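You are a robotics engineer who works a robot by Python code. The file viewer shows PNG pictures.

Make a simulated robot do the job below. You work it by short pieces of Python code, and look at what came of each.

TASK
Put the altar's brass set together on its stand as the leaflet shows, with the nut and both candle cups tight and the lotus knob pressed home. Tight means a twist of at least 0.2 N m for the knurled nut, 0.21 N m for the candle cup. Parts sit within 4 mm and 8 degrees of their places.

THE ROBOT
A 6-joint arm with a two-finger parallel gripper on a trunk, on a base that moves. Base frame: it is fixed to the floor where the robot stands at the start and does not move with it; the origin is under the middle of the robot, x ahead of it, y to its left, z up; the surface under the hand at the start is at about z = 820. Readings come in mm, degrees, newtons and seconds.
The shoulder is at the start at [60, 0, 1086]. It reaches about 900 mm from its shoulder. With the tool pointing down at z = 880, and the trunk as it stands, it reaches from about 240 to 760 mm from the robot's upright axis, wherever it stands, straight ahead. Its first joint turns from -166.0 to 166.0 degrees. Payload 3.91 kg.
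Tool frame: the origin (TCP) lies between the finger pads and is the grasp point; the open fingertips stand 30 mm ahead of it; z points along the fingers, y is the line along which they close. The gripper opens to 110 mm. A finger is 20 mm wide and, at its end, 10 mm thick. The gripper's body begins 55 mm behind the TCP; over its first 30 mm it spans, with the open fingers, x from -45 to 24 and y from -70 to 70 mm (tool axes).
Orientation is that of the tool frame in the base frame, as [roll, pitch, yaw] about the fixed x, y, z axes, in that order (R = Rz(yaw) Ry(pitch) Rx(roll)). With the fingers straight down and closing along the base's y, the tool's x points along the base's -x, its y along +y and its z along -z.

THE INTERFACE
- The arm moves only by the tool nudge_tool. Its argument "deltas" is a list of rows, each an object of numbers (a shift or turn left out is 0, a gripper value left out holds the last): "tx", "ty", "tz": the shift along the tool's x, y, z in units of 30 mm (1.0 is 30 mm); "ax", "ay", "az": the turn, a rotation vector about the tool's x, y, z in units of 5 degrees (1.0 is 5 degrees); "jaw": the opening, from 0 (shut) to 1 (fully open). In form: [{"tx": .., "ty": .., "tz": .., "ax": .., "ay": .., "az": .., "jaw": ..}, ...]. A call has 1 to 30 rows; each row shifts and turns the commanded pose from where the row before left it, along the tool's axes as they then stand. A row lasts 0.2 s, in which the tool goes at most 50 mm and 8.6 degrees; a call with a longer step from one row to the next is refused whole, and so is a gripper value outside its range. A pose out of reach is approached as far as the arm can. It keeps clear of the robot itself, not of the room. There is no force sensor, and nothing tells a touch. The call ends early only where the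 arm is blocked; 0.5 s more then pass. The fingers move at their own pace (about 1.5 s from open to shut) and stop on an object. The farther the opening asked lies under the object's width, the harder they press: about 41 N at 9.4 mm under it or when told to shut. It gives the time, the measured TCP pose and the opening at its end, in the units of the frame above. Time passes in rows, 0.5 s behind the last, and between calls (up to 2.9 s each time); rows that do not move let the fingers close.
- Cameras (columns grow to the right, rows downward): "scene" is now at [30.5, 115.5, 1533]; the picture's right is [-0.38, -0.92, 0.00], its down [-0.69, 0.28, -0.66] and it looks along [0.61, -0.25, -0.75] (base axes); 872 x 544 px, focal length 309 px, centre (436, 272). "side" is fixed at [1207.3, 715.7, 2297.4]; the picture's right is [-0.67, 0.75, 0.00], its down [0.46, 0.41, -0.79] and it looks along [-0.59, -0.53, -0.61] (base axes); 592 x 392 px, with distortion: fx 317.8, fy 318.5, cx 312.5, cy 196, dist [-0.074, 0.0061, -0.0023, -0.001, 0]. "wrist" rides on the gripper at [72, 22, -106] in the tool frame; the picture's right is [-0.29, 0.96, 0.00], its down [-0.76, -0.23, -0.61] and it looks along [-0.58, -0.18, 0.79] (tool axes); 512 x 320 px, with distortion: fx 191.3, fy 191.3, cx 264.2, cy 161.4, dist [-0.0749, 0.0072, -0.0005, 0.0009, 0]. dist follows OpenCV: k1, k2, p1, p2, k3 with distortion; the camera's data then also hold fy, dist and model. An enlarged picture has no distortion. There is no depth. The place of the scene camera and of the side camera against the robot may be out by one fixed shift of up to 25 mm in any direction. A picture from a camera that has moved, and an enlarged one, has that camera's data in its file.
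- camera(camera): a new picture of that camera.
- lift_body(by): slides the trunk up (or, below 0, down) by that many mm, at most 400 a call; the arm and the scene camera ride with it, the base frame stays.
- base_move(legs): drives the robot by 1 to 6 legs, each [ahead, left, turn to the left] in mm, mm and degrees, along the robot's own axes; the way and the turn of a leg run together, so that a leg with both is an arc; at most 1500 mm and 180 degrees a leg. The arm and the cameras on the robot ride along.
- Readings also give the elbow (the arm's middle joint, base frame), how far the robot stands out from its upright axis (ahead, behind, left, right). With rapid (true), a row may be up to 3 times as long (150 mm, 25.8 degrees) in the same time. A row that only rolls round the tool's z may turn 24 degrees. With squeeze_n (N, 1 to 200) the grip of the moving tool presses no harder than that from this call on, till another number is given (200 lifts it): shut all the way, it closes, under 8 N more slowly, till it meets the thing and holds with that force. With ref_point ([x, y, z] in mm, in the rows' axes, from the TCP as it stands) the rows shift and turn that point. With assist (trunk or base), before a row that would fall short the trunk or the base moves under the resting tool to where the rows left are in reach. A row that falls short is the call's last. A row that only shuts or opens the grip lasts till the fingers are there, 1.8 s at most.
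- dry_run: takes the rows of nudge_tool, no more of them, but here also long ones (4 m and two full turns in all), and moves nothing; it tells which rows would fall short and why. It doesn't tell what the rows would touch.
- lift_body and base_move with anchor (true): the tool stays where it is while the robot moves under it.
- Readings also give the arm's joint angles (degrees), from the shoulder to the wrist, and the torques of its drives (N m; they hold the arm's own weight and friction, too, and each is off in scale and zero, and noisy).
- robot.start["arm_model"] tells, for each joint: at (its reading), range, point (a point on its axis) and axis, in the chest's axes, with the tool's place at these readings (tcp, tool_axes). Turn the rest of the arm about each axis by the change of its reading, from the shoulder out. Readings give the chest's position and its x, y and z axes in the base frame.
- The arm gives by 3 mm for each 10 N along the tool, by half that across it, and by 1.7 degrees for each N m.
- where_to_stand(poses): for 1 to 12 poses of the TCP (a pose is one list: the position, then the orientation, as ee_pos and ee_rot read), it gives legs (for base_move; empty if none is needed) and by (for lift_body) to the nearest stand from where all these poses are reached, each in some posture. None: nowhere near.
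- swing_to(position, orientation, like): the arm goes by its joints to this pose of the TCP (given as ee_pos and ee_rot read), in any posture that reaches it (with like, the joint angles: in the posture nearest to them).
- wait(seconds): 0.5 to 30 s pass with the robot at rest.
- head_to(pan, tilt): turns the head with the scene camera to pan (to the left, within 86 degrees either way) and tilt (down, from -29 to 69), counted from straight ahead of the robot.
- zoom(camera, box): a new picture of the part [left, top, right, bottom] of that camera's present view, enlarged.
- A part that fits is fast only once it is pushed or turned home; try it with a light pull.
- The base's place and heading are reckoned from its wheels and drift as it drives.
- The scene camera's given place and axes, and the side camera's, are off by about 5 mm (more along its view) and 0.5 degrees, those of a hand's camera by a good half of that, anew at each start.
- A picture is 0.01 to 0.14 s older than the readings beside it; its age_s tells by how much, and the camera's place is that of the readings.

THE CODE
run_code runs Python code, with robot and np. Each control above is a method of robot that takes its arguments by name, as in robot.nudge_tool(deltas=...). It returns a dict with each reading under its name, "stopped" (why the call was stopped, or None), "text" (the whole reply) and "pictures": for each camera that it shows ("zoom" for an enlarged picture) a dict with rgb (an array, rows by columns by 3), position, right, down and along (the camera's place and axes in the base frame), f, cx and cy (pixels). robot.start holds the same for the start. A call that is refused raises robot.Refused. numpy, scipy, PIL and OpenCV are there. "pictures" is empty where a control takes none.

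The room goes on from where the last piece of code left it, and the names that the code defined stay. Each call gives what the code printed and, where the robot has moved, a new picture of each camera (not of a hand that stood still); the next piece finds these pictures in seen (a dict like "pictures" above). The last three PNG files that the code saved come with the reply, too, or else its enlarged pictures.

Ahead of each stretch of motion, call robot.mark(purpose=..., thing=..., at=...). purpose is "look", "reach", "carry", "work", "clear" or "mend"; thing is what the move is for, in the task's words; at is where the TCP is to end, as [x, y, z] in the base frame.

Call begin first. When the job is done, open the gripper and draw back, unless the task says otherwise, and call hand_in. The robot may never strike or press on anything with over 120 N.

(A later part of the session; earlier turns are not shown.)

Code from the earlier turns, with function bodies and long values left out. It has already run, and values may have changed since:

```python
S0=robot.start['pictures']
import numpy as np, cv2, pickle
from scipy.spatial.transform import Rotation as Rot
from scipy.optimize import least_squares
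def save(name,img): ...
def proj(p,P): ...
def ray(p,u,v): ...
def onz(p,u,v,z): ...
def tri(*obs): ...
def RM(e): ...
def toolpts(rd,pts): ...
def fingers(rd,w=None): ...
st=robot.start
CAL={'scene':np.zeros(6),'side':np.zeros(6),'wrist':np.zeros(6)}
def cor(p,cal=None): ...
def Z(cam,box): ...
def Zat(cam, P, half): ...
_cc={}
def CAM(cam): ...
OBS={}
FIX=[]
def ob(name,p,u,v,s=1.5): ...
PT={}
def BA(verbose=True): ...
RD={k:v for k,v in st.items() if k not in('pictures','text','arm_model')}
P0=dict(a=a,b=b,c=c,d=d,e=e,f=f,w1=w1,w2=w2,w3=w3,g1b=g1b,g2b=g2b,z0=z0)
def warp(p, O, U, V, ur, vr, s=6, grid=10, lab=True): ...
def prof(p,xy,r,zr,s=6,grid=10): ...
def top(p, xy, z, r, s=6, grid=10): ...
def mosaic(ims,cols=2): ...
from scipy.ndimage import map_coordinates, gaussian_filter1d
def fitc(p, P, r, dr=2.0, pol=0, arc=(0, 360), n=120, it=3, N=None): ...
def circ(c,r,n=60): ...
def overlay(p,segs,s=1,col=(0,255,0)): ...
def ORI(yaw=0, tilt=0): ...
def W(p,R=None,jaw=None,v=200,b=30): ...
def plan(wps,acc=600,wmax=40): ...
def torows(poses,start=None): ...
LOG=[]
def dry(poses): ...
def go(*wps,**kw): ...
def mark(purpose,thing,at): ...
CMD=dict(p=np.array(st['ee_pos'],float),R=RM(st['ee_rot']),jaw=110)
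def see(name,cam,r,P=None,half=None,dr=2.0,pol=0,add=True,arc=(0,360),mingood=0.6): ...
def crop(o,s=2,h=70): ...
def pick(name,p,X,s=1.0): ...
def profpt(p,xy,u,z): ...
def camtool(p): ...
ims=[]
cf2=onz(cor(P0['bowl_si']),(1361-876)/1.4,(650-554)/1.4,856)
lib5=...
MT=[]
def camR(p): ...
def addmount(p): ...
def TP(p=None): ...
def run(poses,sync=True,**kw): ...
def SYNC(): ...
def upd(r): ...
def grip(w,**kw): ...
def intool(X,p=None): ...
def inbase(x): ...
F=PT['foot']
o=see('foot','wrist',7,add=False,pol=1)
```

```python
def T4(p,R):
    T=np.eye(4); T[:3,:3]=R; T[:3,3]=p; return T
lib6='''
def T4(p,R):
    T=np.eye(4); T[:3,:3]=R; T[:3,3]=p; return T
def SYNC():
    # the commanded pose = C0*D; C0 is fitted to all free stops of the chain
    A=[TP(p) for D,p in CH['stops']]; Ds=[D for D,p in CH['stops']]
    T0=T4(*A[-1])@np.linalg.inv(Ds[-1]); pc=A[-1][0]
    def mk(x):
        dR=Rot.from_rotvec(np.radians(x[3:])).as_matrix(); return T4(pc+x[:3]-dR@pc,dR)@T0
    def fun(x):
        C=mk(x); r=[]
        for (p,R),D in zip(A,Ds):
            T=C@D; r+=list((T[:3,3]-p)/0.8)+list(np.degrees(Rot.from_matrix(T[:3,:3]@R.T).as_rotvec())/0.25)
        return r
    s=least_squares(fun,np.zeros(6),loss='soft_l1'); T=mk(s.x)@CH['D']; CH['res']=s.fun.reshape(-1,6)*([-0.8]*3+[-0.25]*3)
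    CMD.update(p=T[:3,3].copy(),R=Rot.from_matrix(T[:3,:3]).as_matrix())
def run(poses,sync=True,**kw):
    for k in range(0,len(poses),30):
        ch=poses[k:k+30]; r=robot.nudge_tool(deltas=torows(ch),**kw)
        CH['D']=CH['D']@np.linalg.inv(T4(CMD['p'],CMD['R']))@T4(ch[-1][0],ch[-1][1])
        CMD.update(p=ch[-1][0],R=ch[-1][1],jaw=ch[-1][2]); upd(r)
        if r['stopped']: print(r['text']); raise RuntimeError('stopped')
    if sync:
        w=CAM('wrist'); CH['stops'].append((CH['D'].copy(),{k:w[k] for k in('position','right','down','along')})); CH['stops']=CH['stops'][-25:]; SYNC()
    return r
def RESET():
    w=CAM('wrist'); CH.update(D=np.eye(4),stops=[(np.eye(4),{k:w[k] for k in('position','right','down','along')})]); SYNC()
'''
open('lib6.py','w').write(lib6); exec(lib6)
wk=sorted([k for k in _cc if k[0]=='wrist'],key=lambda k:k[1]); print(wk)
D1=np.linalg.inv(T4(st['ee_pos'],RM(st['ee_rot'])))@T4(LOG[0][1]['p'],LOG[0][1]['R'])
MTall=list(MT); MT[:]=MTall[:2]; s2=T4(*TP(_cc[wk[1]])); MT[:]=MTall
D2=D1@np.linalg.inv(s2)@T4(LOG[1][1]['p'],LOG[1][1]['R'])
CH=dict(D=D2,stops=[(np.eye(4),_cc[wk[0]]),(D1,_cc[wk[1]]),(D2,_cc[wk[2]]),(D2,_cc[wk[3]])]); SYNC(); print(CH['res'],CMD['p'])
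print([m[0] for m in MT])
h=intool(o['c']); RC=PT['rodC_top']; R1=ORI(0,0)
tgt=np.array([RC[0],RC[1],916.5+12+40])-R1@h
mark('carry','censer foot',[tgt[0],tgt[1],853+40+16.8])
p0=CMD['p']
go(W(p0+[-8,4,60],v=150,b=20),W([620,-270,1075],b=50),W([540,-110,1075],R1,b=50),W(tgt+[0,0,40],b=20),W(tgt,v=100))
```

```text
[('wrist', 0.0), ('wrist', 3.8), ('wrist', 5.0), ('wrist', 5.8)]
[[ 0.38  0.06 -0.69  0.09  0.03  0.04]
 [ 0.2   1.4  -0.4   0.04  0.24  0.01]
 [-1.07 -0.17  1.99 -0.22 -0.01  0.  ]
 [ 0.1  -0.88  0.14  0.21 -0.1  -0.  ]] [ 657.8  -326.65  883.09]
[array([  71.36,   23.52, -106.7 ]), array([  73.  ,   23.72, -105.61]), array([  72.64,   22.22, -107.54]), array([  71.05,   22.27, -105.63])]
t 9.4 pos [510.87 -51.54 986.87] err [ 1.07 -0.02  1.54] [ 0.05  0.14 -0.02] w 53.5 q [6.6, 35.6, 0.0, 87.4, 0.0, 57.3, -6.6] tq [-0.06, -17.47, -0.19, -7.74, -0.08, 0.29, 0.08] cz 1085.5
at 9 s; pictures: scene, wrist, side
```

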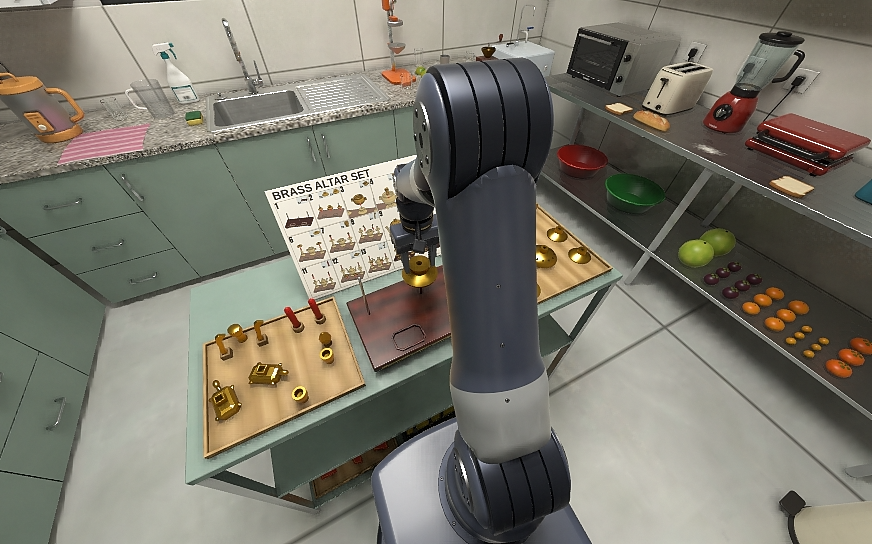

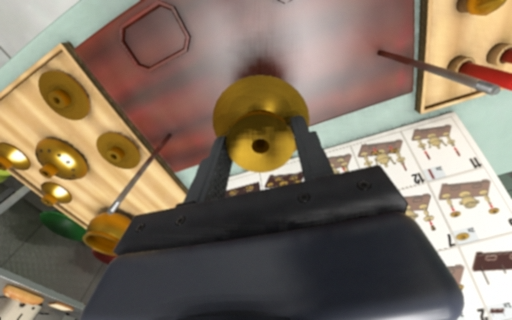

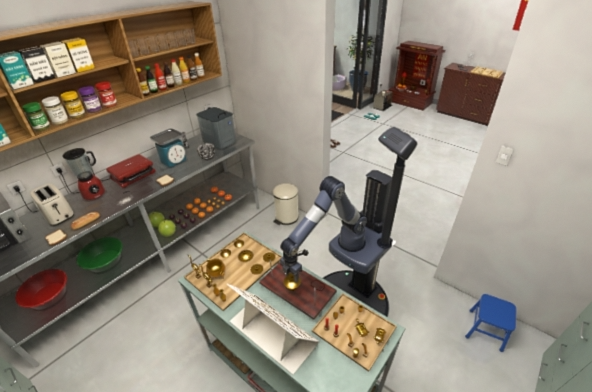

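```python
for k in sorted(_cc):
    p=_cc[k]
    if k[0]!='wrist':
        R=camR(p); R0=camR(_cc[(k[0],0.0)])
        g=lambda q:cv2.cvtColor(q['rgb'][:250,:380] if k[0]=='scene' else q['rgb'][:200,:250],cv2.COLOR_RGB2GRAY).astype(np.float32)
        print(k,p['position'],np.degrees(Rot.from_matrix(R0.T@R).as_rotvec()).round(3),np.round(cv2.phaseCorrelate(g(_cc[(k[0],0.0)]),g(p))[0],3),p['rd']['chest position'])
print(RD['ee_pos'],MT[-1][0],[np.degrees(Rot.from_matrix(MT[0][1].T@m[1]).as_rotvec()) for m in MT])
H=inbase(h); print('hole by hand',H)
a1=see('x','scene',7,P=H,add=False,pol=1); a2=see('x','side',27,P=H,add=False); a3=see('x','wrist',7,P=H,add=False,pol=1)
print(tri(*[(cor(o['p']),*o['uv']) for o in (a1,a3)]))
a4=see('rodL_top','wrist',2,dr=1.5,add=False)
p=Zat('scene',H-[0,0,50],45)
save('m1.png',mosaic([crop(a1),crop(a2),crop(a3),crop(a4),prof(p,RC,50,(840,990),4)],5))
```

```text
('scene', 0.0) [  30.5  115.5 1533. ] [0. 0. 0.] [0. 0.] [0.4, -0.1, 1085.7]
('scene', 3.8) [  31.9  115.1 1533. ] [-0.06  0.   -0.01] [-0.1  -0.12] [0.9, -0.4, 1086.0]
('side', 0.0) [1207.3  715.7 2297.4] [0. 0. 0.] [0. 0.] [0.4, -0.1, 1085.7]
[510.3, -51.3, 985.6] [  71.67   22.79 -107.69] [array([0., 0., 0.]), array([ 0.1 ,  0.03, -0.06]), array([-0.11,  0.18, -0.02]), array([-0.08,  0.04, -0.12]), array([-0.23,  0.04, -0.04])]
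hole by hand [511.29 -52.05 970.03]
x scene [509.6  -51.51 970.03] r 6.98 good 1.0 
x side [510.79 -50.91 970.03] r 27.1 good 0.49 BAD
x wrist [511.68 -52.17 970.03] r 6.97 good 0.87 
(array([516.09, -53.66, 962.75]), array([0.02, 0.02]))
rodL_top wrist [498.36  92.65 995.25] r 1.99 good 0.85
at 9 s; pictures: m1.png
```

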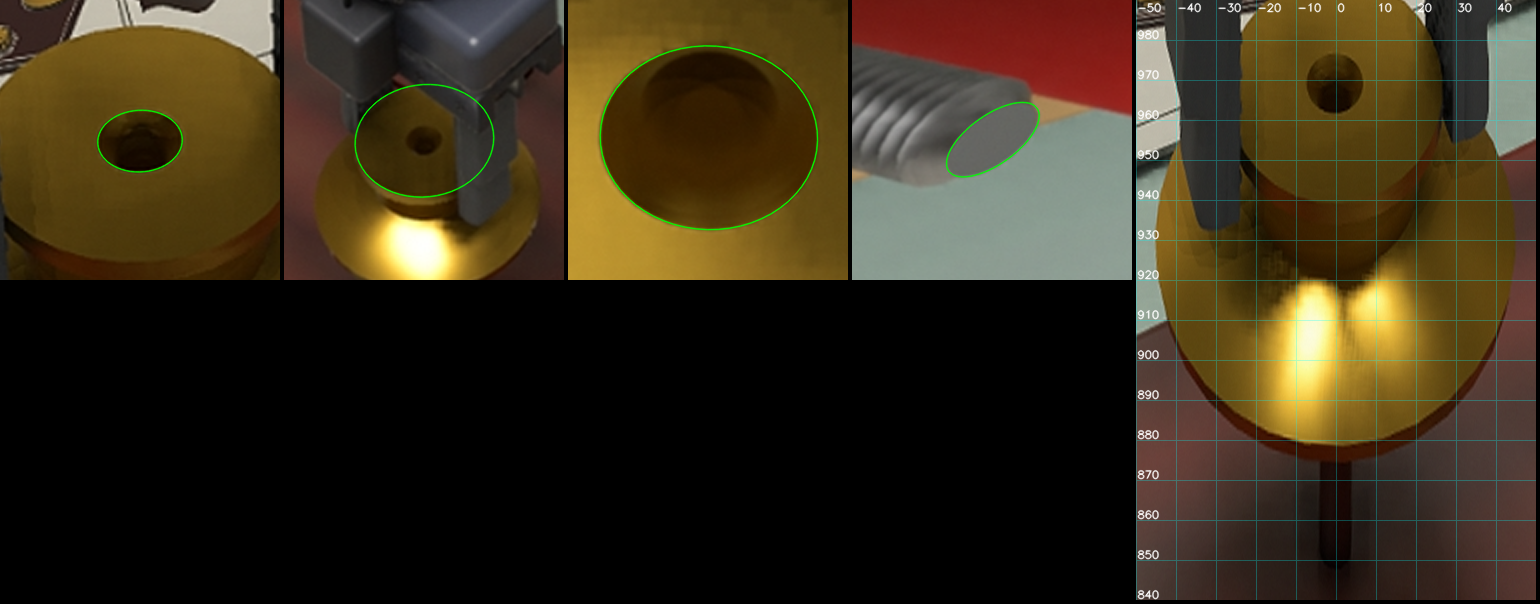

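```python
print(a1['p']['position'])
a2=fitc(a2['p'],H,7,2,1)|{'p':a2['p']}; print(a2['c'],a2['good'])
for o in (a1,a2,a3): ob('held1',o['p'],*o['uv'],0.7)
ob('rodL_top',a4['p'],*a4['uv'],0.7)
ims=[]
for n,r in (('pan1',5.5),('pan2',5.5),('lid',5.2),('rodR_top',2)):
    o=see(n,'wrist',r,dr=2.5 if r>3 else 1.5,pol=1 if r>3 else 0); ims.append(crop(o))
save('m1.png',mosaic(ims,4))
BA()
```

```text
[  31.6  116.1 1532.9]
[510.97 -50.91 970.03] 0.69
pan1 wrist [ 533.72 -321.77  846.34] r 5.49 good 0.83 
pan2 wrist [ 424.89 -336.11  846.16] r 5.08 good 0.54 BAD
lid wrist [ 514.03 -448.41  871.97] r 5.21 good 0.83 
rodR_top wrist [ 522.71 -196.57  994.39] r 2.07 good 0.62 
rodR_top [ 523.59 -197.71  994.29] sc 0.1,0.3 | si 0.1,-0.0 | wr 0.1,1.2
rodC_top [511.1  -52.08 917.61] sc -0.1,0.0 | si 0.1,-0.2 | wr -0.1,0.0
rodL_top [498.51  92.43 995.9 ] sc 0.0,-0.0 | si -0.3,0.3 | wr 0.1,-0.2
pan1 [ 532.31 -319.88  846.6 ] sc -0.0,-0.1 | si 0.0,-0.0 | wr -0.1,0.2 | wr 0.0,-0.4
foot [ 658.04 -325.88  866.76] sc -0.1,0.1 | si 0.0,-0.1 | wr -0.1,0.1
pan2 [ 424.   -334.58  845.99] si 0.2,0.1 | wr -0.1,0.1
lid [ 512.36 -445.73  871.77] si -0.2,0.1 | wr 0.2,-0.1 | wr -0.1,0.1 | sc 0.0,-0.1 | wr 0.0,-0.3
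cf1 [ 473.39 -561.3   854.37] si -0.1,-0.0 | wr 0.2,-0.1 | sc 0.1,-0.0
stem1 [ 784.9  -293.74  906.87] sc -0.0,0.0 | si -0.0,-0.1
stem2 [ 788.6  -348.56  906.6 ] sc 0.0,-0.0 | si 0.0,0.0
cup1 [426.58 211.48 862.56] sc -0.0,0.0 | si -0.1,-0.0
cup2 [358.62 279.2  862.88] sc 0.0,-0.0 | si 0.1,0.0
nut [566.65 397.96 878.6 ] sc 0.1,-0.0 | si 0.3,0.0
beak1 [ 786.19 -472.18  982.62] sc 0.3,-0.3 | si 0.3,0.6
beak2 [ 792.91 -571.06  982.12] sc -0.1,0.1 | si -0.1,-0.3
rodL_bot [497.85  93.69 855.56] sc -0.4,-0.3 | si 0.5,-0.9 | wr -0.6,-0.4
rodC_bot [510.21 -51.32 856.06] sc -0.0,-0.6 | si 2.8,0.7 | wr -0.6,-0.4
rodR_bot [ 523.98 -197.11  853.71] sc -0.1,0.3 | si 0.7,-0.1 | wr -0.1,0.2
leafTL [ 774.57  239.16 1085.34] sc 0.0,-0.0 | si 0.1,0.0
leafTR [ 798.65 -179.59 1083.87] sc -0.3,0.3 | si -0.4,-0.5
leafBL [626.1  228.26 825.83] sc -0.6,0.5 | si -3.0,-1.0
cf2 [ 578.39 -556.96  855.08] si 0.1,0.2 | wr -0.1,0.1 | sc 0.0,0.1
held1 [511.7  -52.23 969.64] sc -0.0,-0.1 | si -0.4,-0.1 | wr 0.0,-0.3
fix scene [ 0.06 -0.18]
fix side [ 1.42 -1.45]
fix wrist [-0.3  -0.47]
fix wrist [0.3  0.23]
{'scene': array([ -4.84,  -9.94, -20.88,  -0.08,   0.14,   0.54]), 'side': array([ -3.44, -18.01, -20.76,  -0.15,   0.24,   0.03]), 'wrist': array([ 1.13, -2.02, -3.92,  0.23,  0.12, -0.01])}
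sd [1.56 1.12 1.51 0.11 0.09 0.09 4.82 2.54 2.96 0.12 0.12 0.1  0.49 0.54
 1.05 0.07 0.05 0.07] pt [0.72 0.65 1.04]
at 9 s; pictures: m1.png
```

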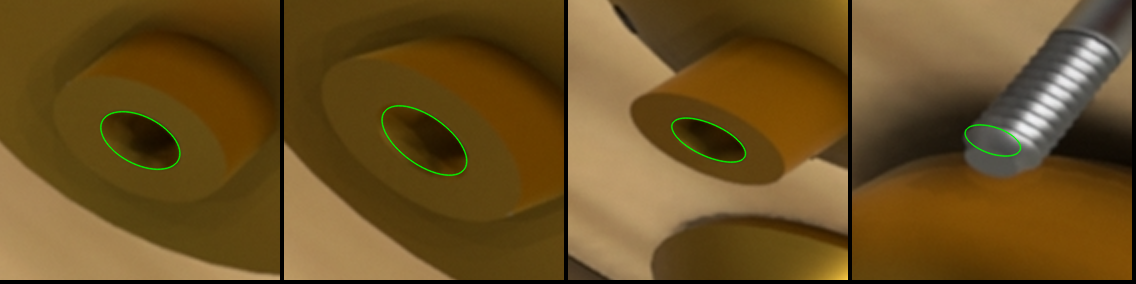

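```python
lib7='''
from scipy.sparse import lil_matrix
SC={}; LEVEL=[]
def skey(p): return (p['cam'],p['rd']['time_s'] if 'rd' in p else 0.0)
def cor(p,cal=None,sc=None):
    cal=CAL if cal is None else cal; sc=SC if sc is None else sc
    if '_R' not in p: p['_R']=camR(p)
    c=cal[p['cam']]; R=p['_R']; s=sc.get(skey(p),np.zeros(6))
    q=dict(p); q['position']=p['position']+(R@c[:3] if p['cam']=='wrist' else c[:3])+s[:3]
    R2=cv2.Rodrigues(np.radians(s[3:]))[0]@R@cv2.Rodrigues(np.radians(c[3:]))[0]
    q['right'],q['down'],q['along']=R2.T
    return q
SIG={'wrist':np.array([.7]*3+[.1]*3),'scene':np.array([.5]*3+[.04]*3)}
def BA(show=()):
    names=[n for n in OBS if len(set(skey(o[0]) for o in OBS[n]))>=2]
    X0=[PT[n] if n in PT else tri(*[(cor(p),u,v) for p,u,v,s in OBS[n]])[0] for n in names]
    keys=sorted(set(skey(o[0]) for n in names for o in OBS[n] if o[0]['cam']!='side')); ki={k:i for i,k in enumerate(keys)}
    cams=['scene','side','wrist']; items=[(k,p,u,v,s,None) for k,n in enumerate(names) for p,u,v,s in OBS[n]]+[(-1,p,u,v,s,P) for p,P,u,v,s in FIX]
    for it in items:
        if '_R' not in it[1]: it[1]['_R']=camR(it[1])
    def camray(p,u,v):
        d=ray(dict(p,right=np.array([1.,0,0]),down=np.array([0,1.,0]),along=np.array([0,0,1.])),u,v); return d[:2]/d[2]
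    xy=np.array([camray(p,u,v) for k,p,u,v,s,P in items]); ci=np.array([cams.index(i[1]['cam']) for i in items]); pi=np.array([i[0] for i in items])
    si=np.array([ki.get(skey(i[1]),-1) if i[0]>=0 else -1 for i in items]); Rg=np.array([i[1]['_R'] for i in items]); Pg=np.array([i[1]['position'] for i in items])
    Pf=np.array([i[5] if i[0]<0 else np.zeros(3) for i in items]); sp=np.array([i[4]/i[1]['f'] for i in items]); sm=np.array([i[4] for i in items])
    nk=len(keys); o1=21+6*nk; sig=np.array([SIG[k[0]] for k in keys]); lv=[(names.index(a),names.index(b),dz) for a,b,dz in LEVEL if a in names and b in names]
    def res(x):
        c=x[:18].reshape(3,6)[ci]; s=np.vstack([x[21:o1].reshape(-1,6),np.zeros(6)])[si]; X=np.where(pi[:,None]>=0,x[o1:].reshape(-1,3)[pi],Pf)
        pos=Pg+s[:,:3]+np.where(ci[:,None]==2,np.einsum('nij,nj->ni',Rg,c[:,:3]),c[:,:3])
        R=Rot.from_rotvec(np.radians(s[:,3:])).as_matrix()@Rg@Rot.from_rotvec(np.radians(c[:,3:])).as_matrix()
        d=np.einsum('nji,nj->ni',R,X-pos); e=d[:,:2]-xy*d[:,2:]
        return e,np.where(pi>=0,np.hypot(sp*d[:,2],0.1),sm)
    def fun(x):
        e,sg=res(x); sh=x[18:21]; X=x[o1:].reshape(-1,3)
        return np.concatenate([sh/15,(x[0:3]-sh)/5,(x[6:9]-sh)/5,x[3:6]/0.4,x[9:12]/0.4,x[12:15]/3,x[15:18]/0.3,(x[21:o1].reshape(-1,6)/sig).ravel(),(e/sg[:,None]).ravel(),[(X[a,2]-X[b,2]-dz)/0.2 for a,b,dz in lv]])
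    x0=np.concatenate([CAL['scene'],CAL['side'],CAL['wrist'],CAL['scene'][:3]]+[SC.get(k,np.zeros(6)) for k in keys]+[np.ravel(X0)])
    s=least_squares(fun,x0,loss='soft_l1',f_scale=2.5,x_scale='jac',max_nfev=30); x=s.x
    CAL.update(scene=x[0:6],side=x[6:12],wrist=x[12:18])
    for k in keys: SC[k]=x[21+6*ki[k]:27+6*ki[k]]
    sd=np.sqrt(np.diag(np.linalg.inv(s.jac.T@s.jac))); e,sg=res(x)
    for k,n in enumerate(names):
        PT[n]=x[o1+3*k:o1+3*k+3]
        bad=[(skey(items[i][1]),e[i]) for i in np.where(pi==k)[0] if np.linalg.norm(e[i])>3.5*sg[i]]
        if n in show or bad: print(n,PT[n],'sd',sd[o1+3*k:o1+3*k+3],bad or '')
    if 'cal' in show: print(CAL,'sd',sd[:18])
    if 'stops' in show:
        for k in keys: print(k,SC[k])
    elif ('wrist',RD['time_s']) in ki: print('stop',SC[('wrist',RD['time_s'])])
def TP(p=None):
    p=CAM('wrist') if p is None else p
    t=np.mean([m[0] for m in MT],0); Rm=Rot.from_matrix(np.array([m[1] for m in MT])).mean().as_matrix()
    s=SC.get(('wrist',p['rd']['time_s']),np.zeros(6))
    R=cv2.Rodrigues(np.radians(s[3:]))[0]@camR(p)@Rm.T; return p['position']+s[:3]-R@t,R
def run(poses,sync=True,**kw):
    for k in range(0,len(poses),30):
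        ch=poses[k:k+30]; r=robot.nudge_tool(deltas=torows(ch),**kw)
        CH['D']=CH['D']@np.linalg.inv(T4(CMD['p'],CMD['R']))@T4(ch[-1][0],ch[-1][1])
        CMD.update(p=ch[-1][0],R=ch[-1][1],jaw=ch[-1][2]); upd(r)
        if r['stopped']: print(r['text']); raise RuntimeError('stopped')
    if sync: CH['stops'].append((CH['D'].copy(),CAM('wrist'))); CH['stops']=CH['stops'][-25:]; SYNC()
    return r
def RESET(): CH.update(D=np.eye(4),stops=[(np.eye(4),CAM('wrist'))]); SYNC()
'''
open('lib7.py','w').write(lib7); exec(lib7)
CH['stops'][-1]=(CH['stops'][-1][0],CAM('wrist'))
OBS['rodR_top'].pop()
o=see('rodR_top','wrist',2,P=PT['rodR_top']+[0.3,-1.8,0],dr=0.8,mingood=0.4); save('m1.png',crop(o))
for n in ('rodL_bot','rodC_bot','rodR_bot'): OBS[n]=[(p,u,v,3.0) for p,u,v,s in OBS[n]]
LEVEL+=[('rodL_top','rodR_top',0),('pan1','pan2',0),('cf1','cf2',0),('stem1','stem2',0),('cup1','cup2',0),('beak1','beak2',0),('stem1','foot',40),('foot','pan1',20)]
BA(['cal','stops','rodL_top','rodC_top','rodR_top','held1','cup1','cup2','foot','pan1','cf1','cf2','stem1','lid'])
SYNC(); print(CH['res'],CMD['p'])
```

```text
rodR_top wrist [ 524.39 -198.75  994.29] r 2.05 good 0.82 
rodR_top [ 523.53 -197.51  994.71] sd [0.78 0.72 1.06] 
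rodC_top [510.83 -52.34 916.52] sd [0.86 0.75 1.21] 
rodL_top [497.61  92.87 994.75] sd [0.98 0.92 1.07] 
pan1 [ 532.28 -320.51  846.86] sd [0.82 0.79 1.21] 
foot [ 658.26 -326.26  866.87] sd [0.93 0.82 1.22] 
lid [ 512.6  -446.48  872.62] sd [0.9  0.89 1.21] 
cf1 [ 473.6  -561.74  856.37] sd [1.05 1.18 1.35] 
stem1 [ 785.25 -293.53  906.86] sd [1.19 0.98 1.23] 
cup1 [425.31 211.32 860.66] sd [1.16 1.21 1.38] 
cup2 [357.12 279.02 860.67] sd [1.27 1.37 1.39] 
cf2 [ 578.89 -557.73  856.43] sd [1.09 1.19 1.35] 
held1 [511.16 -51.98 969.05] sd [0.87 0.72 1.2 ] 
{'scene': array([ -5.72,  -8.54, -20.87,  -0.05,   0.23,   0.27]), 'side': array([ -2.12, -10.67, -22.99,   0.05,   0.1 ,   0.06]), 'wrist': array([ 1.59, -2.38, -3.92,  0.15, -0.  , -0.23])} sd [1.63 1.6  1.65 0.1  0.12 0.12 4.37 3.3  3.52 0.1  0.14 0.1  0.56 0.58
 1.04 0.13 0.11 0.12]
('scene', 0.0) [-0.05  0.01 -0.   -0.    0.   -0.  ]
('scene', 3.8) [ 0.01 -0.04 -0.01 -0.    0.   -0.  ]
('scene', 9.4) [ 0.03  0.04  0.02  0.   -0.    0.  ]
('wrist', 0.0) [ 0.05  0.02  0.08  0.01 -0.02  0.  ]
('wrist', 3.8) [ 0.18 -0.17  0.53 -0.04 -0.01  0.  ]
('wrist', 9.4) [-0.57  0.23 -0.41  0.02  0.06  0.01]
[[ 0.11  0.12 -1.35  0.05 -0.01  0.08]
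 [ 0.29  1.12 -0.23 -0.03  0.21  0.04]
 [-1.13 -0.27  1.6  -0.26 -0.03  0.03]
 [ 0.05 -0.98 -0.25  0.17 -0.12  0.03]
 [ 0.23  0.1   0.52  0.    0.15  0.02]] [509.96 -51.37 985.86]
at 9 s; pictures: m1.png
```

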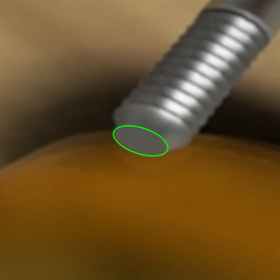

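```python
hs=Zat('side',inbase([30,0,-70]),35); hc=Zat('scene',inbase([30,0,-70]),60); tp,tR=TP()
def box(c,R,h):
    P=lambda a,b,d:c+R@(np.array([a,b,d])*h)
    return [np.array([P(-1,-1,s),P(1,-1,s),P(1,1,s),P(-1,1,s),P(-1,-1,s)]) for s in(-1,1)]+[np.array([P(a,b,-1),P(a,b,1)]) for a in(-1,1) for b in(-1,1)]
wc=cor(CAM('wrist')); Rc=np.stack([wc['right'],wc['down'],wc['along']],1)
segs=box(wc['position']-Rc[:,2]*12,Rc,np.array([21,21,12]))+box(tp+tR@[-10.5,0,-70],tR,np.array([34.5,70,15]))
save('m1.png',mosaic([overlay(hs,segs,1),overlay(hc,segs,1)]))
dlt=np.array([*(PT['rodC_top']-PT['held1'])[:2],0]); p0=CMD['p']+dlt
go(W(p0+[0,0,-5],v=40,b=3),W(p0+[0,0,-22],v=30,b=5),W(p0+[0,0,-66],v=80,b=5),W(p0+[0,0,-77],v=30),sync=False)
o=see('x','wrist',7,P=inbase(h),add=False,pol=1); print(intool(o['c']),h)
```

```text
t 11.4 pos [509.86 -50.68 909.87] err [0.24 1.05 1.01] [0.11 0.1  0.02] w 53.5 q [6.5, 43.8, 0.0, 89.9, 0.2, 46.4, -6.7] tq [-0.45, -16.22, -0.43, -5.56, 0.36, -0.06, 0.0] cz 1085.6 
x wrist [510.7  -51.27 893.04] r 6.99 good 0.72 
[-0.89 -0.63 16.83] [-0.47 -0.53 16.83]
at 11 s; pictures: scene, wrist, side, m1.png
```

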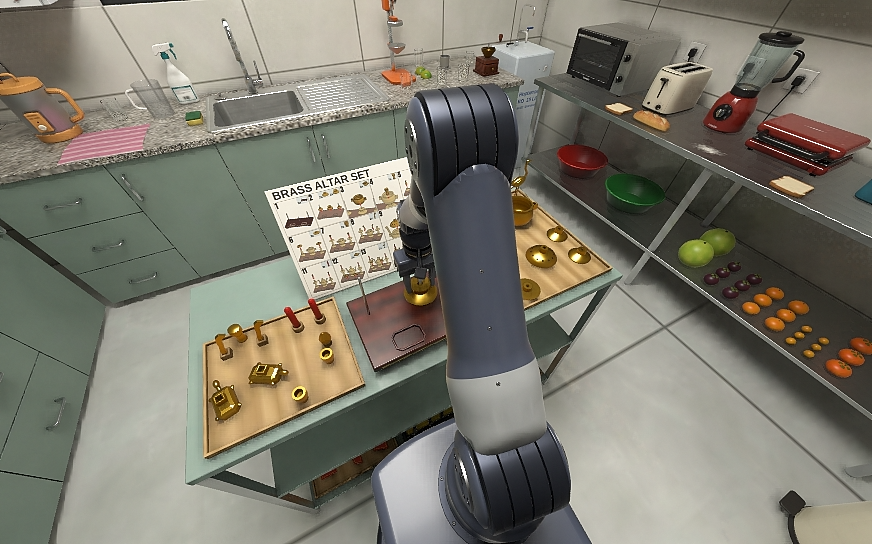

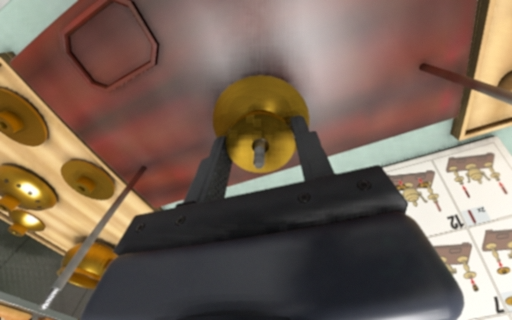

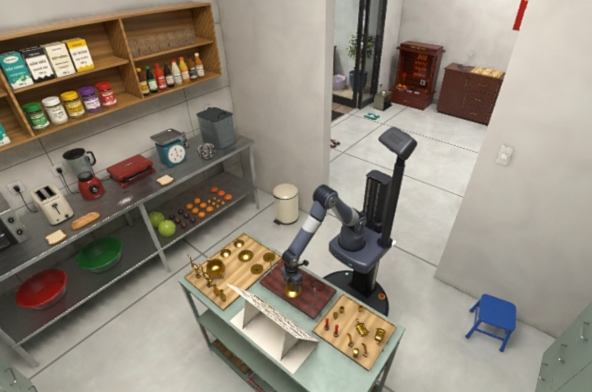

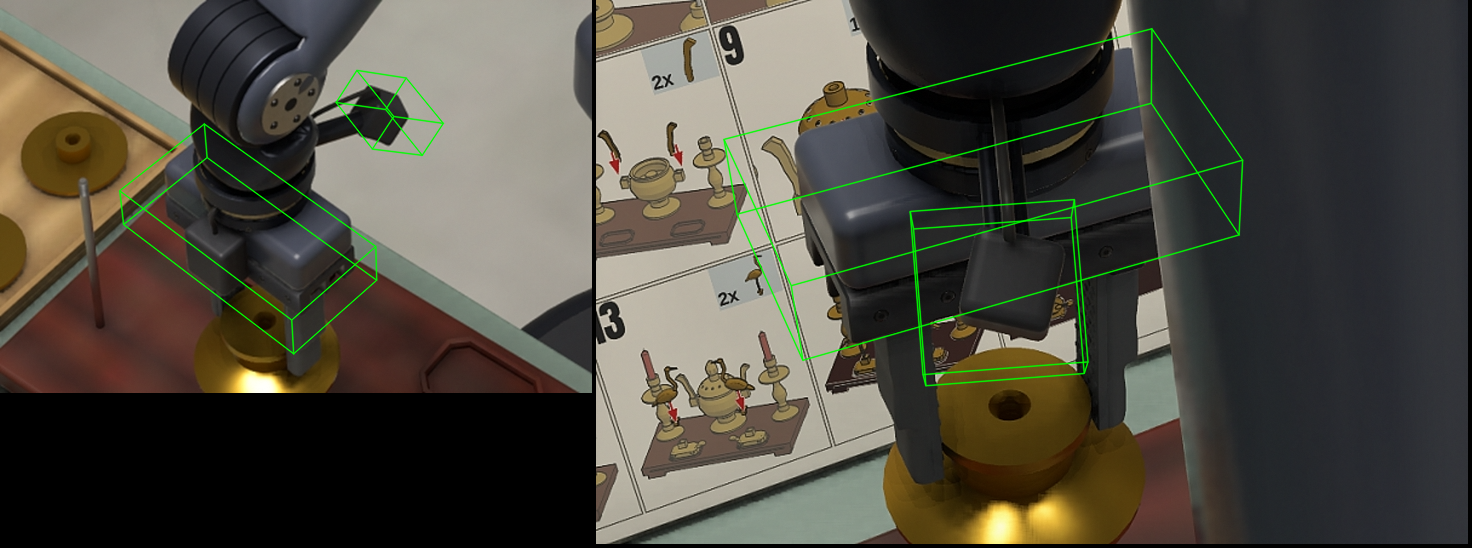

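```python
lib8='''
def _box(x,y,z,st=6):
    ax=[np.linspace(a,b,max(2,int(np.ceil((b-a)/st))+1)) for a,b in (x,y,z)]
    G=np.stack(np.meshgrid(*ax,indexing='ij'),-1); m=np.ones(G.shape[:3],bool); m[1:-1,1:-1,1:-1]=False; return G[m]
def _sph(c,r,n=80):
    i=np.arange(n)+0.5; ph=np.arccos(1-2*i/n); th=np.pi*(1+5**.5)*i
    return np.array(c)+r*np.stack([np.cos(th)*np.sin(ph),np.sin(th)*np.sin(ph),np.cos(ph)],1)
BODY=np.vstack([_box((-24,24),(-60,60),(-110,-55),5),_box((-45,-24),(-22,22),(-100,-55),4),_sph((0,0,-135),42,150),_sph((0,0,-205),58,250)])
CAMP=np.vstack([_sph((76,21,-115),22),_sph((50,12,-128),12,30)])
FING=np.vstack([_box((-10,10),(0,10),(4,30),4),_box((-11,11),(0,16),(-40,4),5),_box((-13,13),(0,18),(-70,-40),5)])
def handpts(p,R,w):
    f=FING+[0,w/2,0]; d=dict(finger=np.vstack([f,f*[1,-1,1]]),body=BODY,cam=CAMP)
    if HELD is not None: d['held']=HELD
    d={k:p+v@R.T for k,v in d.items()}
    wc=p+R@[0,0,-205]; sh=np.array([60+BASE[0],BASE[1],RD['chest position'][2]]); v=wc-sh; D=min(np.linalg.norm(v),701); u=v/np.linalg.norm(v)
    a=(365**2-337**2+D*D)/(2*D); n=np.array([0,0,1.])-u*u[2]; n/=np.linalg.norm(n); el=sh+u*a+n*np.sqrt(max(365**2-a*a,0))
    d['arm']=np.vstack([_sph(wc+(el-wc)*t,55,60) for t in np.linspace(0.1,1,8)])
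    return d
BASE=[0,0]; HELD=None
def cylpts(x0,ax,prof_):
    ax=np.asarray(ax,float); e1=np.cross(ax,[0,1,0.01]); e1/=np.linalg.norm(e1); e2=np.cross(ax,e1); a=np.linspace(0,2*np.pi,28,endpoint=False)
    return np.vstack([x0+ax*h+r*(np.cos(a)[:,None]*e1+np.sin(a)[:,None]*e2) for r,h in prof_])
WORLD={}
def dist(name,P):
    out=np.full(len(P),1e9)
    for o in WORLD[name]:
        if o[0]=='c':
            _,x,y,r,z0,z1=o; q=np.stack([np.hypot(P[:,0]-x,P[:,1]-y)-r,np.maximum(z0-P[:,2],P[:,2]-z1)],1)
        else:
            _,c,R,h=o; q=np.abs((P-c)@R)-h
        out=np.minimum(out,np.linalg.norm(np.maximum(q,0),axis=1)+np.minimum(q.max(1),0))
    return out
def check(poses,lim=15,skip=()):
    prev=(CMD['p'],CMD['R'],CMD['jaw']); best={}
    for i,(p,R,j) in enumerate(poses):
        n=max(1,int(np.linalg.norm(p-prev[0])/12)); rv=Rot.from_matrix(prev[1].T@R).as_rotvec()
        for t in np.arange(1,n+1)/n:
            H=handpts(prev[0]+(p-prev[0])*t,prev[1]@Rot.from_rotvec(rv*t).as_matrix(),max(prev[2]+(j-prev[2])*t,RD['width'] if HELD is not None else 0))
            for k,P in H.items():
                for nm in WORLD:
                    if nm in skip: continue
                    d=dist(nm,P).min()
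                    if d<best.get((k,nm),(lim,))[0]: best[(k,nm)]=(round(float(d),1),i)
        prev=(p,R,j)
    print('clearance (of %d rows):'%len(poses),best); return best
def Rz(a): return Rot.from_euler('z',a,degrees=True).as_matrix()
def stack(xy,z,prof_): return [('c',xy[0],xy[1],r,z+a,z+b) for r,a,b in prof_]
PROF=dict(foot=[(45,0,5),(33,5,12),(21,12,34),(27,34,40)],cf=[(34,0,4),(24,4,10),(12,10,30)],pan=[(38,0,6),(12,6,20)],lid=[(47,0,12),(38,12,24),(25,24,30),(11,30,46)],stem=[(11,0,15),(16,15,50),(12,50,80)],cup=[(14,0,34)],nut=[(14,0,50)],bowl=[(40,0,15),(57,15,58),(46,58,70)])
'''
open('lib8.py','w').write(lib8); exec(lib8)
TZ=826.8; SZ=853.0
a,b,c=[P0[k] for k in 'abc']; f=P0['f']; d=P0['d']
T=lambda *o: tri(*[(cor(p),u,v) for p,u,v in o])[0]
PT['cand1']=T((a,518,29),(f,300,207)); PT['cand2']=T((a,441,56),(f,329,227)); PT['knob']=T((a,560,142),(f,327,191))
PT['h1']=T((a,351,100),(f,366,259)); PT['h2']=T((a,228,145),(f,413,292)); PT['tu1']=T((a,361,251),(f,409,237)); PT['tu2']=T((a,227,342),(f,466,254))
PT['bowl']=T((P0['bowl_sc'],388,717-554),(P0['bowl_si'],(1229-876)/1.4,(838-554)/1.4))
PT['crb1']=T((P0['cr_sc'],300,282),(P0['cr_si'],(1355-876)/1.4,352/1.4)); PT['crb2']=T((P0['cr_sc'],510,218),(P0['cr_si'],(1214-876)/1.4,238/1.4))
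for k in ('cand1','cand2','knob','h1','h2','tu1','tu2','bowl','crb1','crb2','nut'): print(k,PT[k])
SY=np.degrees(np.arctan2(*(PT['rodR_top']-PT['rodL_top'])[:2]*[1,-1])); print('stand yaw',SY)
for k,pr in dict(cf1='cf',cf2='cf',pan1='pan',pan2='pan',lid='lid',stem1='stem',stem2='stem',cup1='cup',cup2='cup',nut='nut',bowl='bowl').items(): WORLD[k]=stack(PT[k],TZ,PROF[pr])
for k,r in dict(cand1=14,cand2=14,knob=14,h1=20,h2=20,tu1=50,tu2=50).items(): WORLD[k]=[('c',*PT[k][:2],r,TZ,PT[k][2]+3)]
for k in '12': WORLD['crane'+k]=[('b',np.array([*PT['crb'+k][:2],910]),Rz(SY),np.array([15,48,82]))]
for k,r in (('L',3),('C',4),('R',3)): WORLD['rod'+k]=[('c',*PT['rod%s_top'%k][:2],r,SZ,PT['rod%s_top'%k][2])]
WORLD['foot']=stack(PT['rodC_top'],SZ,PROF['foot'])
WORLD['tray']=[('b',np.array([560,-30,TZ-10]),Rz(SY),np.array([280,620,10]))]
WORLD['stand']=[('b',np.array([*(PT['rodC_top'][:2]+Rz(SY)[:2,0]*-45),SZ-15]),Rz(SY),np.array([102,182,15]))]
TL,TR,BL=PT['leafTL'],PT['leafTR'],PT['leafBL']; e1=(TR-TL)/np.linalg.norm(TR-TL); e2=BL-TL; e2-=e1*(e2@e1); L2=np.linalg.norm(e2); e2/=L2
WORLD['leaflet']=[('b',(TR+BL)/2,np.stack([e1,e2,np.cross(e1,e2)],1),np.array([np.linalg.norm(TR-TL)/2+4,L2/2+4,3]))]
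Rg=ORI(-45,36); G=np.array([*PT['cf1'][:2],848.8]); pg=G-Rg@[4,0,30]
p0=CMD['p'].copy(); CMD['jaw']=70
ps=plan([W(p0+[0,0,70],v=150,b=25),W([450,-170,1050],ORI(-15,15),b=60),W(pg+[-25,40,110],Rg,46,b=50),W(pg+[0,0,30],v=150,b=15),W(pg,v=70)])
check(ps); dry(ps); CMD['jaw']=43
```

```text
cand1 [545.88 210.91 919.26]
cand2 [542.23 265.49 919.76]
knob [470.96 206.5  869.87]
h1 [539.14 333.16 905.52]
h2 [533.71 413.7  904.62]
tu1 [443.68 348.99 860.65]
tu2 [409.84 431.06 862.87]
bowl [ 701.71 -475.83  894.32]
crb1 [ 784.44 -425.23  913.61]
crb2 [ 790.5  -524.37  913.91]
nut [565.27 398.5  875.72]
stand yaw 5.101506238131485
clearance (of 21 rows): {('finger', 'foot'): (7.4, 0), ('finger', 'cf1'): (8.5, 20)}
21 rows; every row is in reach
at 11 s; pictures: scene, wrist, side
```

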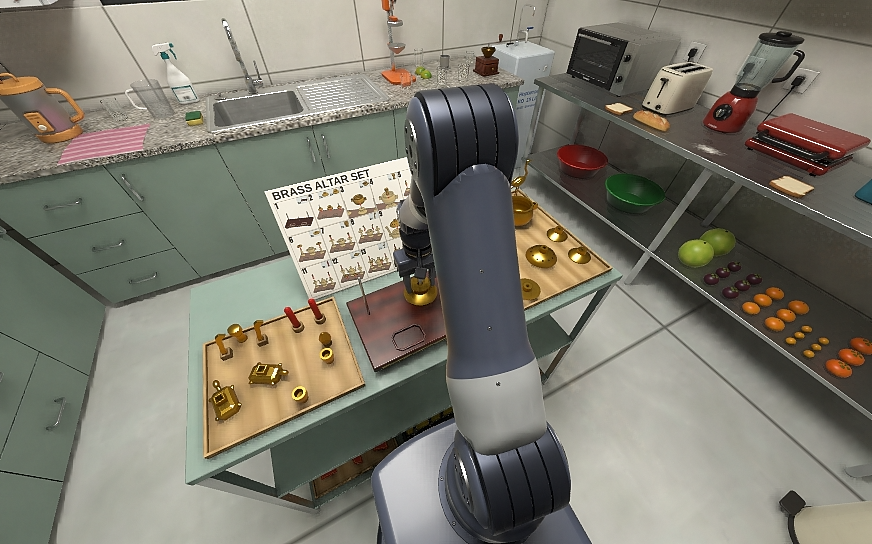

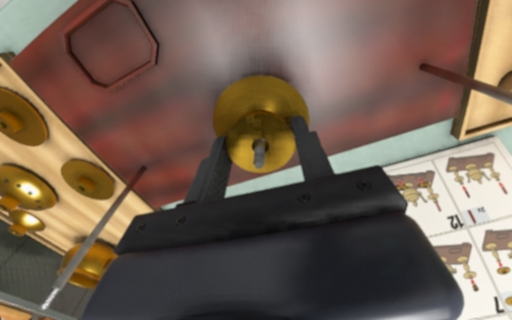

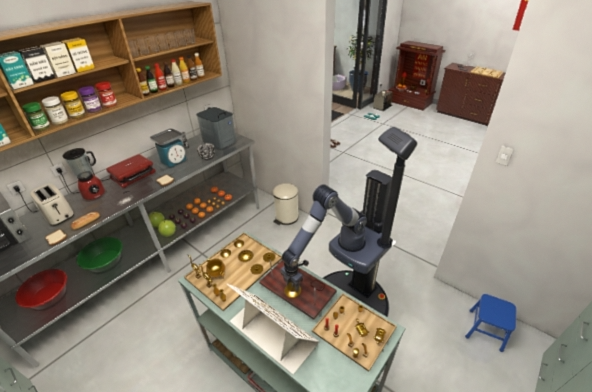

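```python
o=see('rodC_top','wrist',3,dr=1.5); o=see('foot_p','wrist',7,P=inbase(h),pol=1,arc=(100,260),mingood=0.4,add=False)
p0=CMD['p'].copy()
mark('clear','censer foot',p0+[0,0,55]); grip(68); go(W(p0+[0,0,55],v=150))
ims=[]
o=see('rodC_top','wrist',3,dr=1.5); ims.append(crop(o))
PT['foot_p']=np.array([*PT['rodC_top'][:2],893.]); o=see('foot_p','wrist',27); ims.append(crop(o,1,140))
o=see('foot_p','side',27,mingood=0.4); ims.append(crop(o))
mark('reach','candle foot',pg)
ps=plan([W(p0+[-15,-15,100],b=25),W([450,-170,1050],ORI(-15,15),b=60),W(pg+[-25,40,110],Rg,46,b=50),W(pg+[0,0,30],v=150,b=15),W(pg,v=70)])
check(ps); run(ps)
o=see('cf1','wrist',5.5,pol=1); ims.append(crop(o)); print(intool(o['c']))
z=Zat('wrist',inbase([0,0,25]),60); ims.append(z['rgb'])
save('m1.png',mosaic(ims,5))
```

```text
rodC_top wrist [510.64 -51.96 916.52] r 2.99 good 0.84 
foot_p wrist [509.75 -51.79 893.04] r 6.02 good 0.91 
t 12.2 pos [510.37 -50.13 907.41] err [ 0.75  1.61 -1.44] [0.13 0.13 0.07] w 68.3 q [6.5, 44.0, 0.0, 89.9, 0.2, 46.2, -6.7] tq [-0.04, -16.7, -0.3, -4.65, -0.14, 0.23, 0.04] cz 1085.5 
t 13.9 pos [508.22 -50.97 961.84] err [-1.41  0.76 -2.01] [0.09 0.18 0.1 ] w 68.3 q [6.6, 37.8, 0.0, 88.7, 0.2, 53.7, -6.7] tq [0.21, -15.36, -0.43, -6.24, -0.05, 0.13, 0.01] cz 1085.5 
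rodC_top wrist [510.03 -52.23 916.52] r 2.98 good 0.95 
foot_p wrist [510.   -51.58 893.  ] r 26.74 good 0.92 
foot_p side [510.91 -51.34 893.  ] r 26.94 good 0.68 
clearance (of 20 rows): {('finger', 'cf1'): (8.5, 19)}
t 18.9 pos [ 463.23 -551.95  876.06] err [-0.19 -0.39  0.64] [-0.03 -0.14  0.01] w 46.2 q [55.7, 64.4, 0.0, 63.1, 20.8, 18.0, -28.4] tq [-0.03, -22.6, -0.4, -5.9, 0.0, -0.51, 0.11] cz 1086.3 
cf1 wrist [ 474.5  -560.45  856.37] r 6.28 good 0.49 BAD
[ 0.31  1.92 24.15]
at 19 s; pictures: scene, wrist, side, m1.png
```

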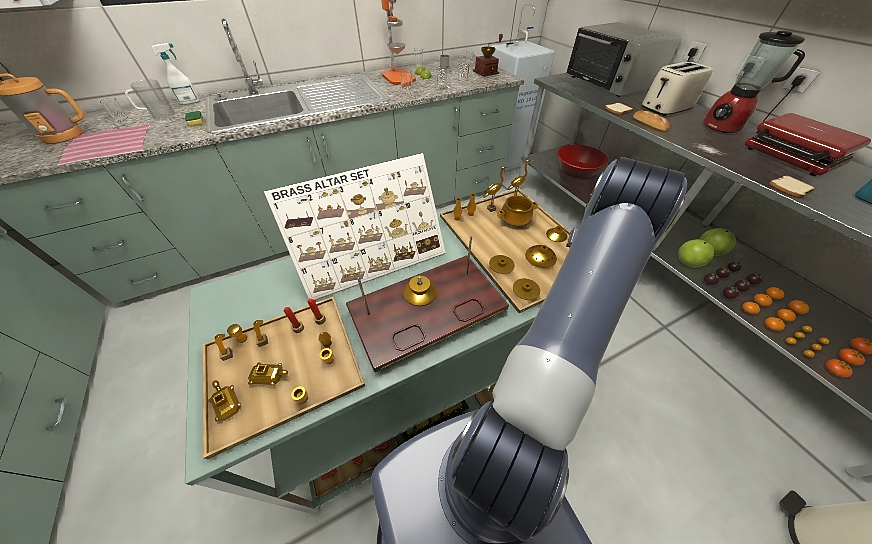

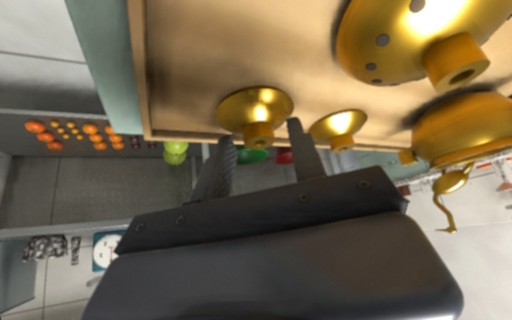

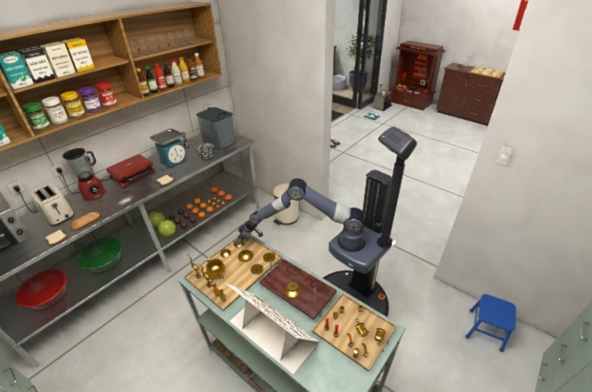

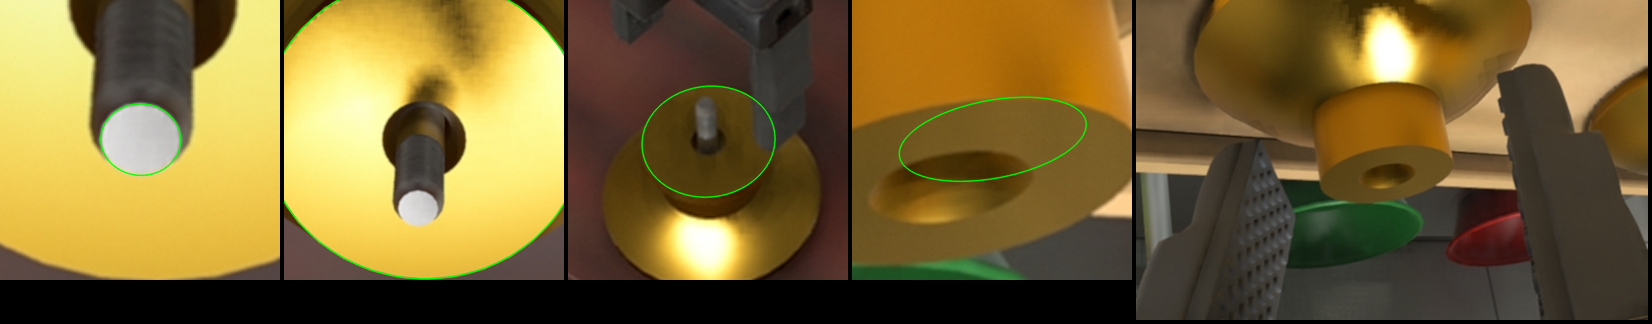

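```python
def see(name,cam,r,P=None,half=None,dr=2.0,pol=0,add=True,arc=(0,360),mingood=0.6,search=0,N=None):
    P=PT[name] if P is None else np.array(P,float)
    p=Zat(cam,P,half or {'scene':60,'side':45,'wrist':42}[cam]); q=cor(p); P1=P
    if search:
        # coarse search over shifts across the line of sight
        im=cv2.GaussianBlur(p['rgb'].astype(np.float32),(0,0),1.2); an=np.radians(np.linspace(*arc,72,endpoint=False))
        Nn=np.array([0,0,1.]) if N is None else np.asarray(N,float); E1=np.array([1.,0,0])-Nn*Nn[0]; E1/=np.linalg.norm(E1); D=np.cos(an)[:,None]*E1+np.sin(an)[:,None]*np.cross(Nn,E1)
        mi,mo=proj(q,P+D*(r-0.6))-0.5,proj(q,P+D*(r+0.6))-0.5; k=p['f']/((P-q['position'])@q['along']); g=np.arange(-search,search+.01,0.25)*k
        S=np.stack(np.meshgrid(g,g),-1).reshape(-1,1,2)
        sm=lambda m:np.stack([map_coordinates(im[...,j],[m[...,1],m[...,0]],order=1,mode='nearest') for j in range(3)],-1)
        df=sm(mo+S)-sm(mi+S); sc=np.sqrt(np.linalg.norm(df,axis=2))*(np.sign(df.sum(2))*pol if pol else 1)
        s=S[sc.mean(1).argmax(),0]; d=ray(q,*(proj(q,P)+s)); P1=q['position']+d*np.linalg.norm(P-q['position']); dr=min(dr,1.0)
    o=fitc(p,P1,r,dr,pol,arc,N=N); ok=o['good']>=mingood
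    d=ray(q,*o['uv']); o['near']=q['position']+d*((P-q['position'])@d)
    print(name,cam,o['near'],'off',o['near']-P,'r',o['r'],'good',o['good'],'' if ok else 'BAD')
    if add and ok: ob(name,p,*o['uv'],0.5)
    o['p']=p; return o
ims=[]
for n,r in (('cf1',5.5),('cf2',5.5),('lid',5.2)):
    o=see(n,'wrist',r,pol=0,search=4); ims.append(crop(o))
BA(['cal','cf1','cf2','lid','rodL_top','rodC_top','rodR_top','foot_p']); SYNC(); print(CH['res'],CMD['p'])
print(intool(PT['cf1']), (np.linalg.inv(T4(CMD['p'],CMD['R']))@[*PT['cf1'],1])[:3])
ims.append(prof(z,PT['cf1'],40,(815,870),7,5))
save('m1.png',mosaic(ims,5))
```

```text
cf1 wrist [ 472.59 -563.55  858.56] off [-1.01 -1.81  2.18] r 5.54 good 0.94 
cf2 wrist [ 578.2  -559.96  858.53] off [-0.69 -2.23  2.1 ] r 5.49 good 0.93 
lid wrist [ 512.92 -448.76  873.62] off [ 0.32 -2.28  1.  ] r 5.39 good 0.88 
rodR_top [ 522.85 -197.49  995.49] sd [0.71 0.68 0.92] 
rodC_top [510.07 -52.22 917.11] sd [0.73 0.64 1.06] 
rodL_top [496.83  93.19 995.47] sd [0.79 0.75 0.94] 
lid [ 511.63 -446.82  873.69] sd [0.73 0.77 0.91] 
cf1 [ 472.54 -562.1   857.78] sd [0.82 1.01 0.97] 
cf2 [ 577.94 -558.12  857.81] sd [0.88 0.97 0.97] 
foot_p [510.05 -51.58 893.38] sd [0.72 0.67 1.14] 
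{'scene': array([ -6.43,  -7.14, -19.87,  -0.04,   0.31,   0.24]), 'side': array([ -1.74,  -8.44, -22.71,   0.12,   0.08,   0.11]), 'wrist': array([ 1.83, -2.31, -5.18,  0.19, -0.09, -0.26])} sd [1.5  1.38 1.44 0.09 0.11 0.1  3.84 2.88 3.07 0.09 0.12 0.09 0.54 0.55
 0.89 0.11 0.1  0.09]
stop [ 0.25  0.82 -0.61  0.09  0.03  0.03]
[[ 0.06 -0.02 -0.82  0.07  0.02  0.04]
 [ 0.4   0.4  -0.03 -0.05  0.23 -0.02]
 [-0.98 -0.51  1.85 -0.22  0.   -0.01]
 [ 0.19 -1.22  0.    0.21 -0.09 -0.02]
 [ 0.42  0.    0.68  0.03  0.18 -0.03]
 [-0.71  0.47 -1.33  0.12  0.15  0.07]
 [ 0.18  0.39  0.03  0.06 -0.1   0.04]] [ 463.34 -551.41  875.23]
[-1.21 -1.5  22.49] [-1.12 -1.05 22.38]
at 19 s; pictures: m1.png
```

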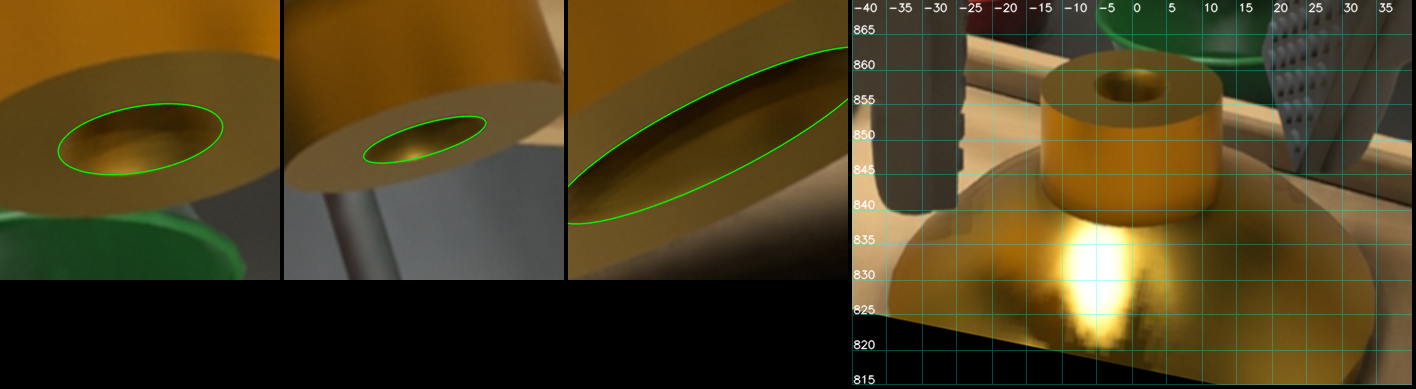

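```python
lib9='''
AM=robot.start['arm_model']; JI=[0,1,3,4,5,6]
def FK(q,ch=None):
    ch=np.array([0.6+BASE[0],-0.1+BASE[1],RD['chest position'][2]]) if ch is None else ch
    T=np.eye(4)
    for i in JI:
        ax=np.array(AM['axis'][i]); R=cv2.Rodrigues(ax/np.linalg.norm(ax)*np.radians(q[i]-AM['at'][i]))[0]; p=np.array(AM['point'][i]); T=T@T4(p-R@p,R)
    T=T@T4(AM['tcp'],np.array(AM['tool_axes']).T); T[:3,3]+=ch; return T
def IK(p,R,q0):
    def fun(x):
        q=np.array(q0,float); q[JI]=x; T=FK(q)
        return np.concatenate([T[:3,3]-p,Rot.from_matrix(T[:3,:3]@R.T).as_rotvec()*200,(x-np.array(q0)[JI])*0.02])
    s=least_squares(fun,np.array(q0,float)[JI],method='lm'); q=np.array(q0,float); q[JI]=s.x; return q,np.linalg.norm(s.fun[:6])
def joints(poses,every=3,q=None):
    q=np.array(RD['joint angles'] if q is None else q,float); Q=[]
    for i,(p,R,j) in enumerate(poses):
        q,e=IK(p,R,q); Q.append(q[JI])
        if every and (i%every==0 or i==len(poses)-1): print(i,q[JI].round(0),'miss %.1f'%e if e>1 else '')
    Q=np.array(Q); print('min',Q.min(0).round(),'max',Q.max(0).round(),'step',np.abs(np.diff(np.vstack([np.array(RD['joint angles'])[JI],Q]),axis=0)).max(0).round())
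def az(P): return np.degrees(np.arctan2(P[1]-BASE[1]+0.1,P[0]-60.3-BASE[0]))
def cmdtool(X): return CMD['R'].T@(np.asarray(X,float)-CMD['p'])
def arc(P,Q,z,t,bulge=0):
    # point at share t between P and Q, on an arc round the shoulder
    s=np.array([60.+BASE[0],BASE[1]]); r=np.linalg.norm(P[:2]-s)*(1-t)+np.linalg.norm(Q[:2]-s)*t+bulge; a=az(P)*(1-t)+az(Q)*t
    return np.array([s[0]+r*np.cos(np.radians(a)),s[1]+r*np.sin(np.radians(a)),z]),a
'''
open('lib9.py','w').write(lib9); exec(lib9)
TZ=827.8
grip(15)
o=see('x','wrist',5.5,P=PT['cf1'],search=3,add=False); h=intool(o['near']); print(h)
up=CMD['R'].T@[0,0,1]; h=np.array([h[0],h[1],h[2]])
HELD=cylpts(h,-up,[(13,0),(13,14),(24,21),(34,27),(34,30),(20,30)]); del WORLD['cf1']
RL=PT['rodL_top']; R1=ORI(az(RL),36); tgt=RL+[0,0,50]-R1@h; p0=CMD['p'].copy()
wp=[W(p0+[0,0,50],v=150,b=25)]
for t,z in ((0.25,1010),(0.5,1075),(0.8,1090)):
    P,a_=arc(p0,tgt,z,t); wp.append(W(P,ORI(a_,36),b=60))
wp+=[W(tgt+[0,0,20],R1,b=20),W(tgt,v=80)]
ps=plan(wp); check(ps); joints(ps+plan([W(tgt,R1),W(tgt-[0,0,163])])[-5:])
```

```text
t 19.7 pos [ 462.76 -552.26  875.94] err [-0.57 -0.85  0.71] [ 0.03 -0.05  0.01] w 25.5 q [55.7, 64.4, 0.0, 63.0, 20.7, 18.2, -28.3] tq [0.11, -22.65, -0.23, -6.48, 0.08, -0.41, 0.01] cz 1086.3 
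x wrist [ 472.25 -562.68  858.52] off [-0.29 -0.58  0.74] r 5.53 good 0.95 
[-1.14 -0.69 22.36]
clearance (of 22 rows): {('held', 'tray'): (12.8, 0)}
0 [ 56.  63.  63.  20.  19. -27.] 
3 [ 50.  53.  70.  13.  21. -18.] 
6 [40. 44. 77.  3. 22. -4.] 
9 [30. 36. 84.  1. 24. -1.] 
12 [19. 28. 90.  1. 26. -1.] 
15 [ 8. 20. 98.  1. 25. -2.] 
18 [ -5.  14. 106.   1.  24.  -1.] 
21 [-12.  13. 112.  -0.  19.   0.] 
24 [-12.  31. 118.   0.  -5.  -0.] 
26 [-12.  39. 118.   0. -13.  -0.] 
min [-12.  12.  63.  -1. -13. -27.] max [ 56.  63. 118.  20.  26.   1.] step [5. 7. 4. 3. 8. 5.]
at 20 s; pictures: scene, wrist, side, 124_zoom.png
```

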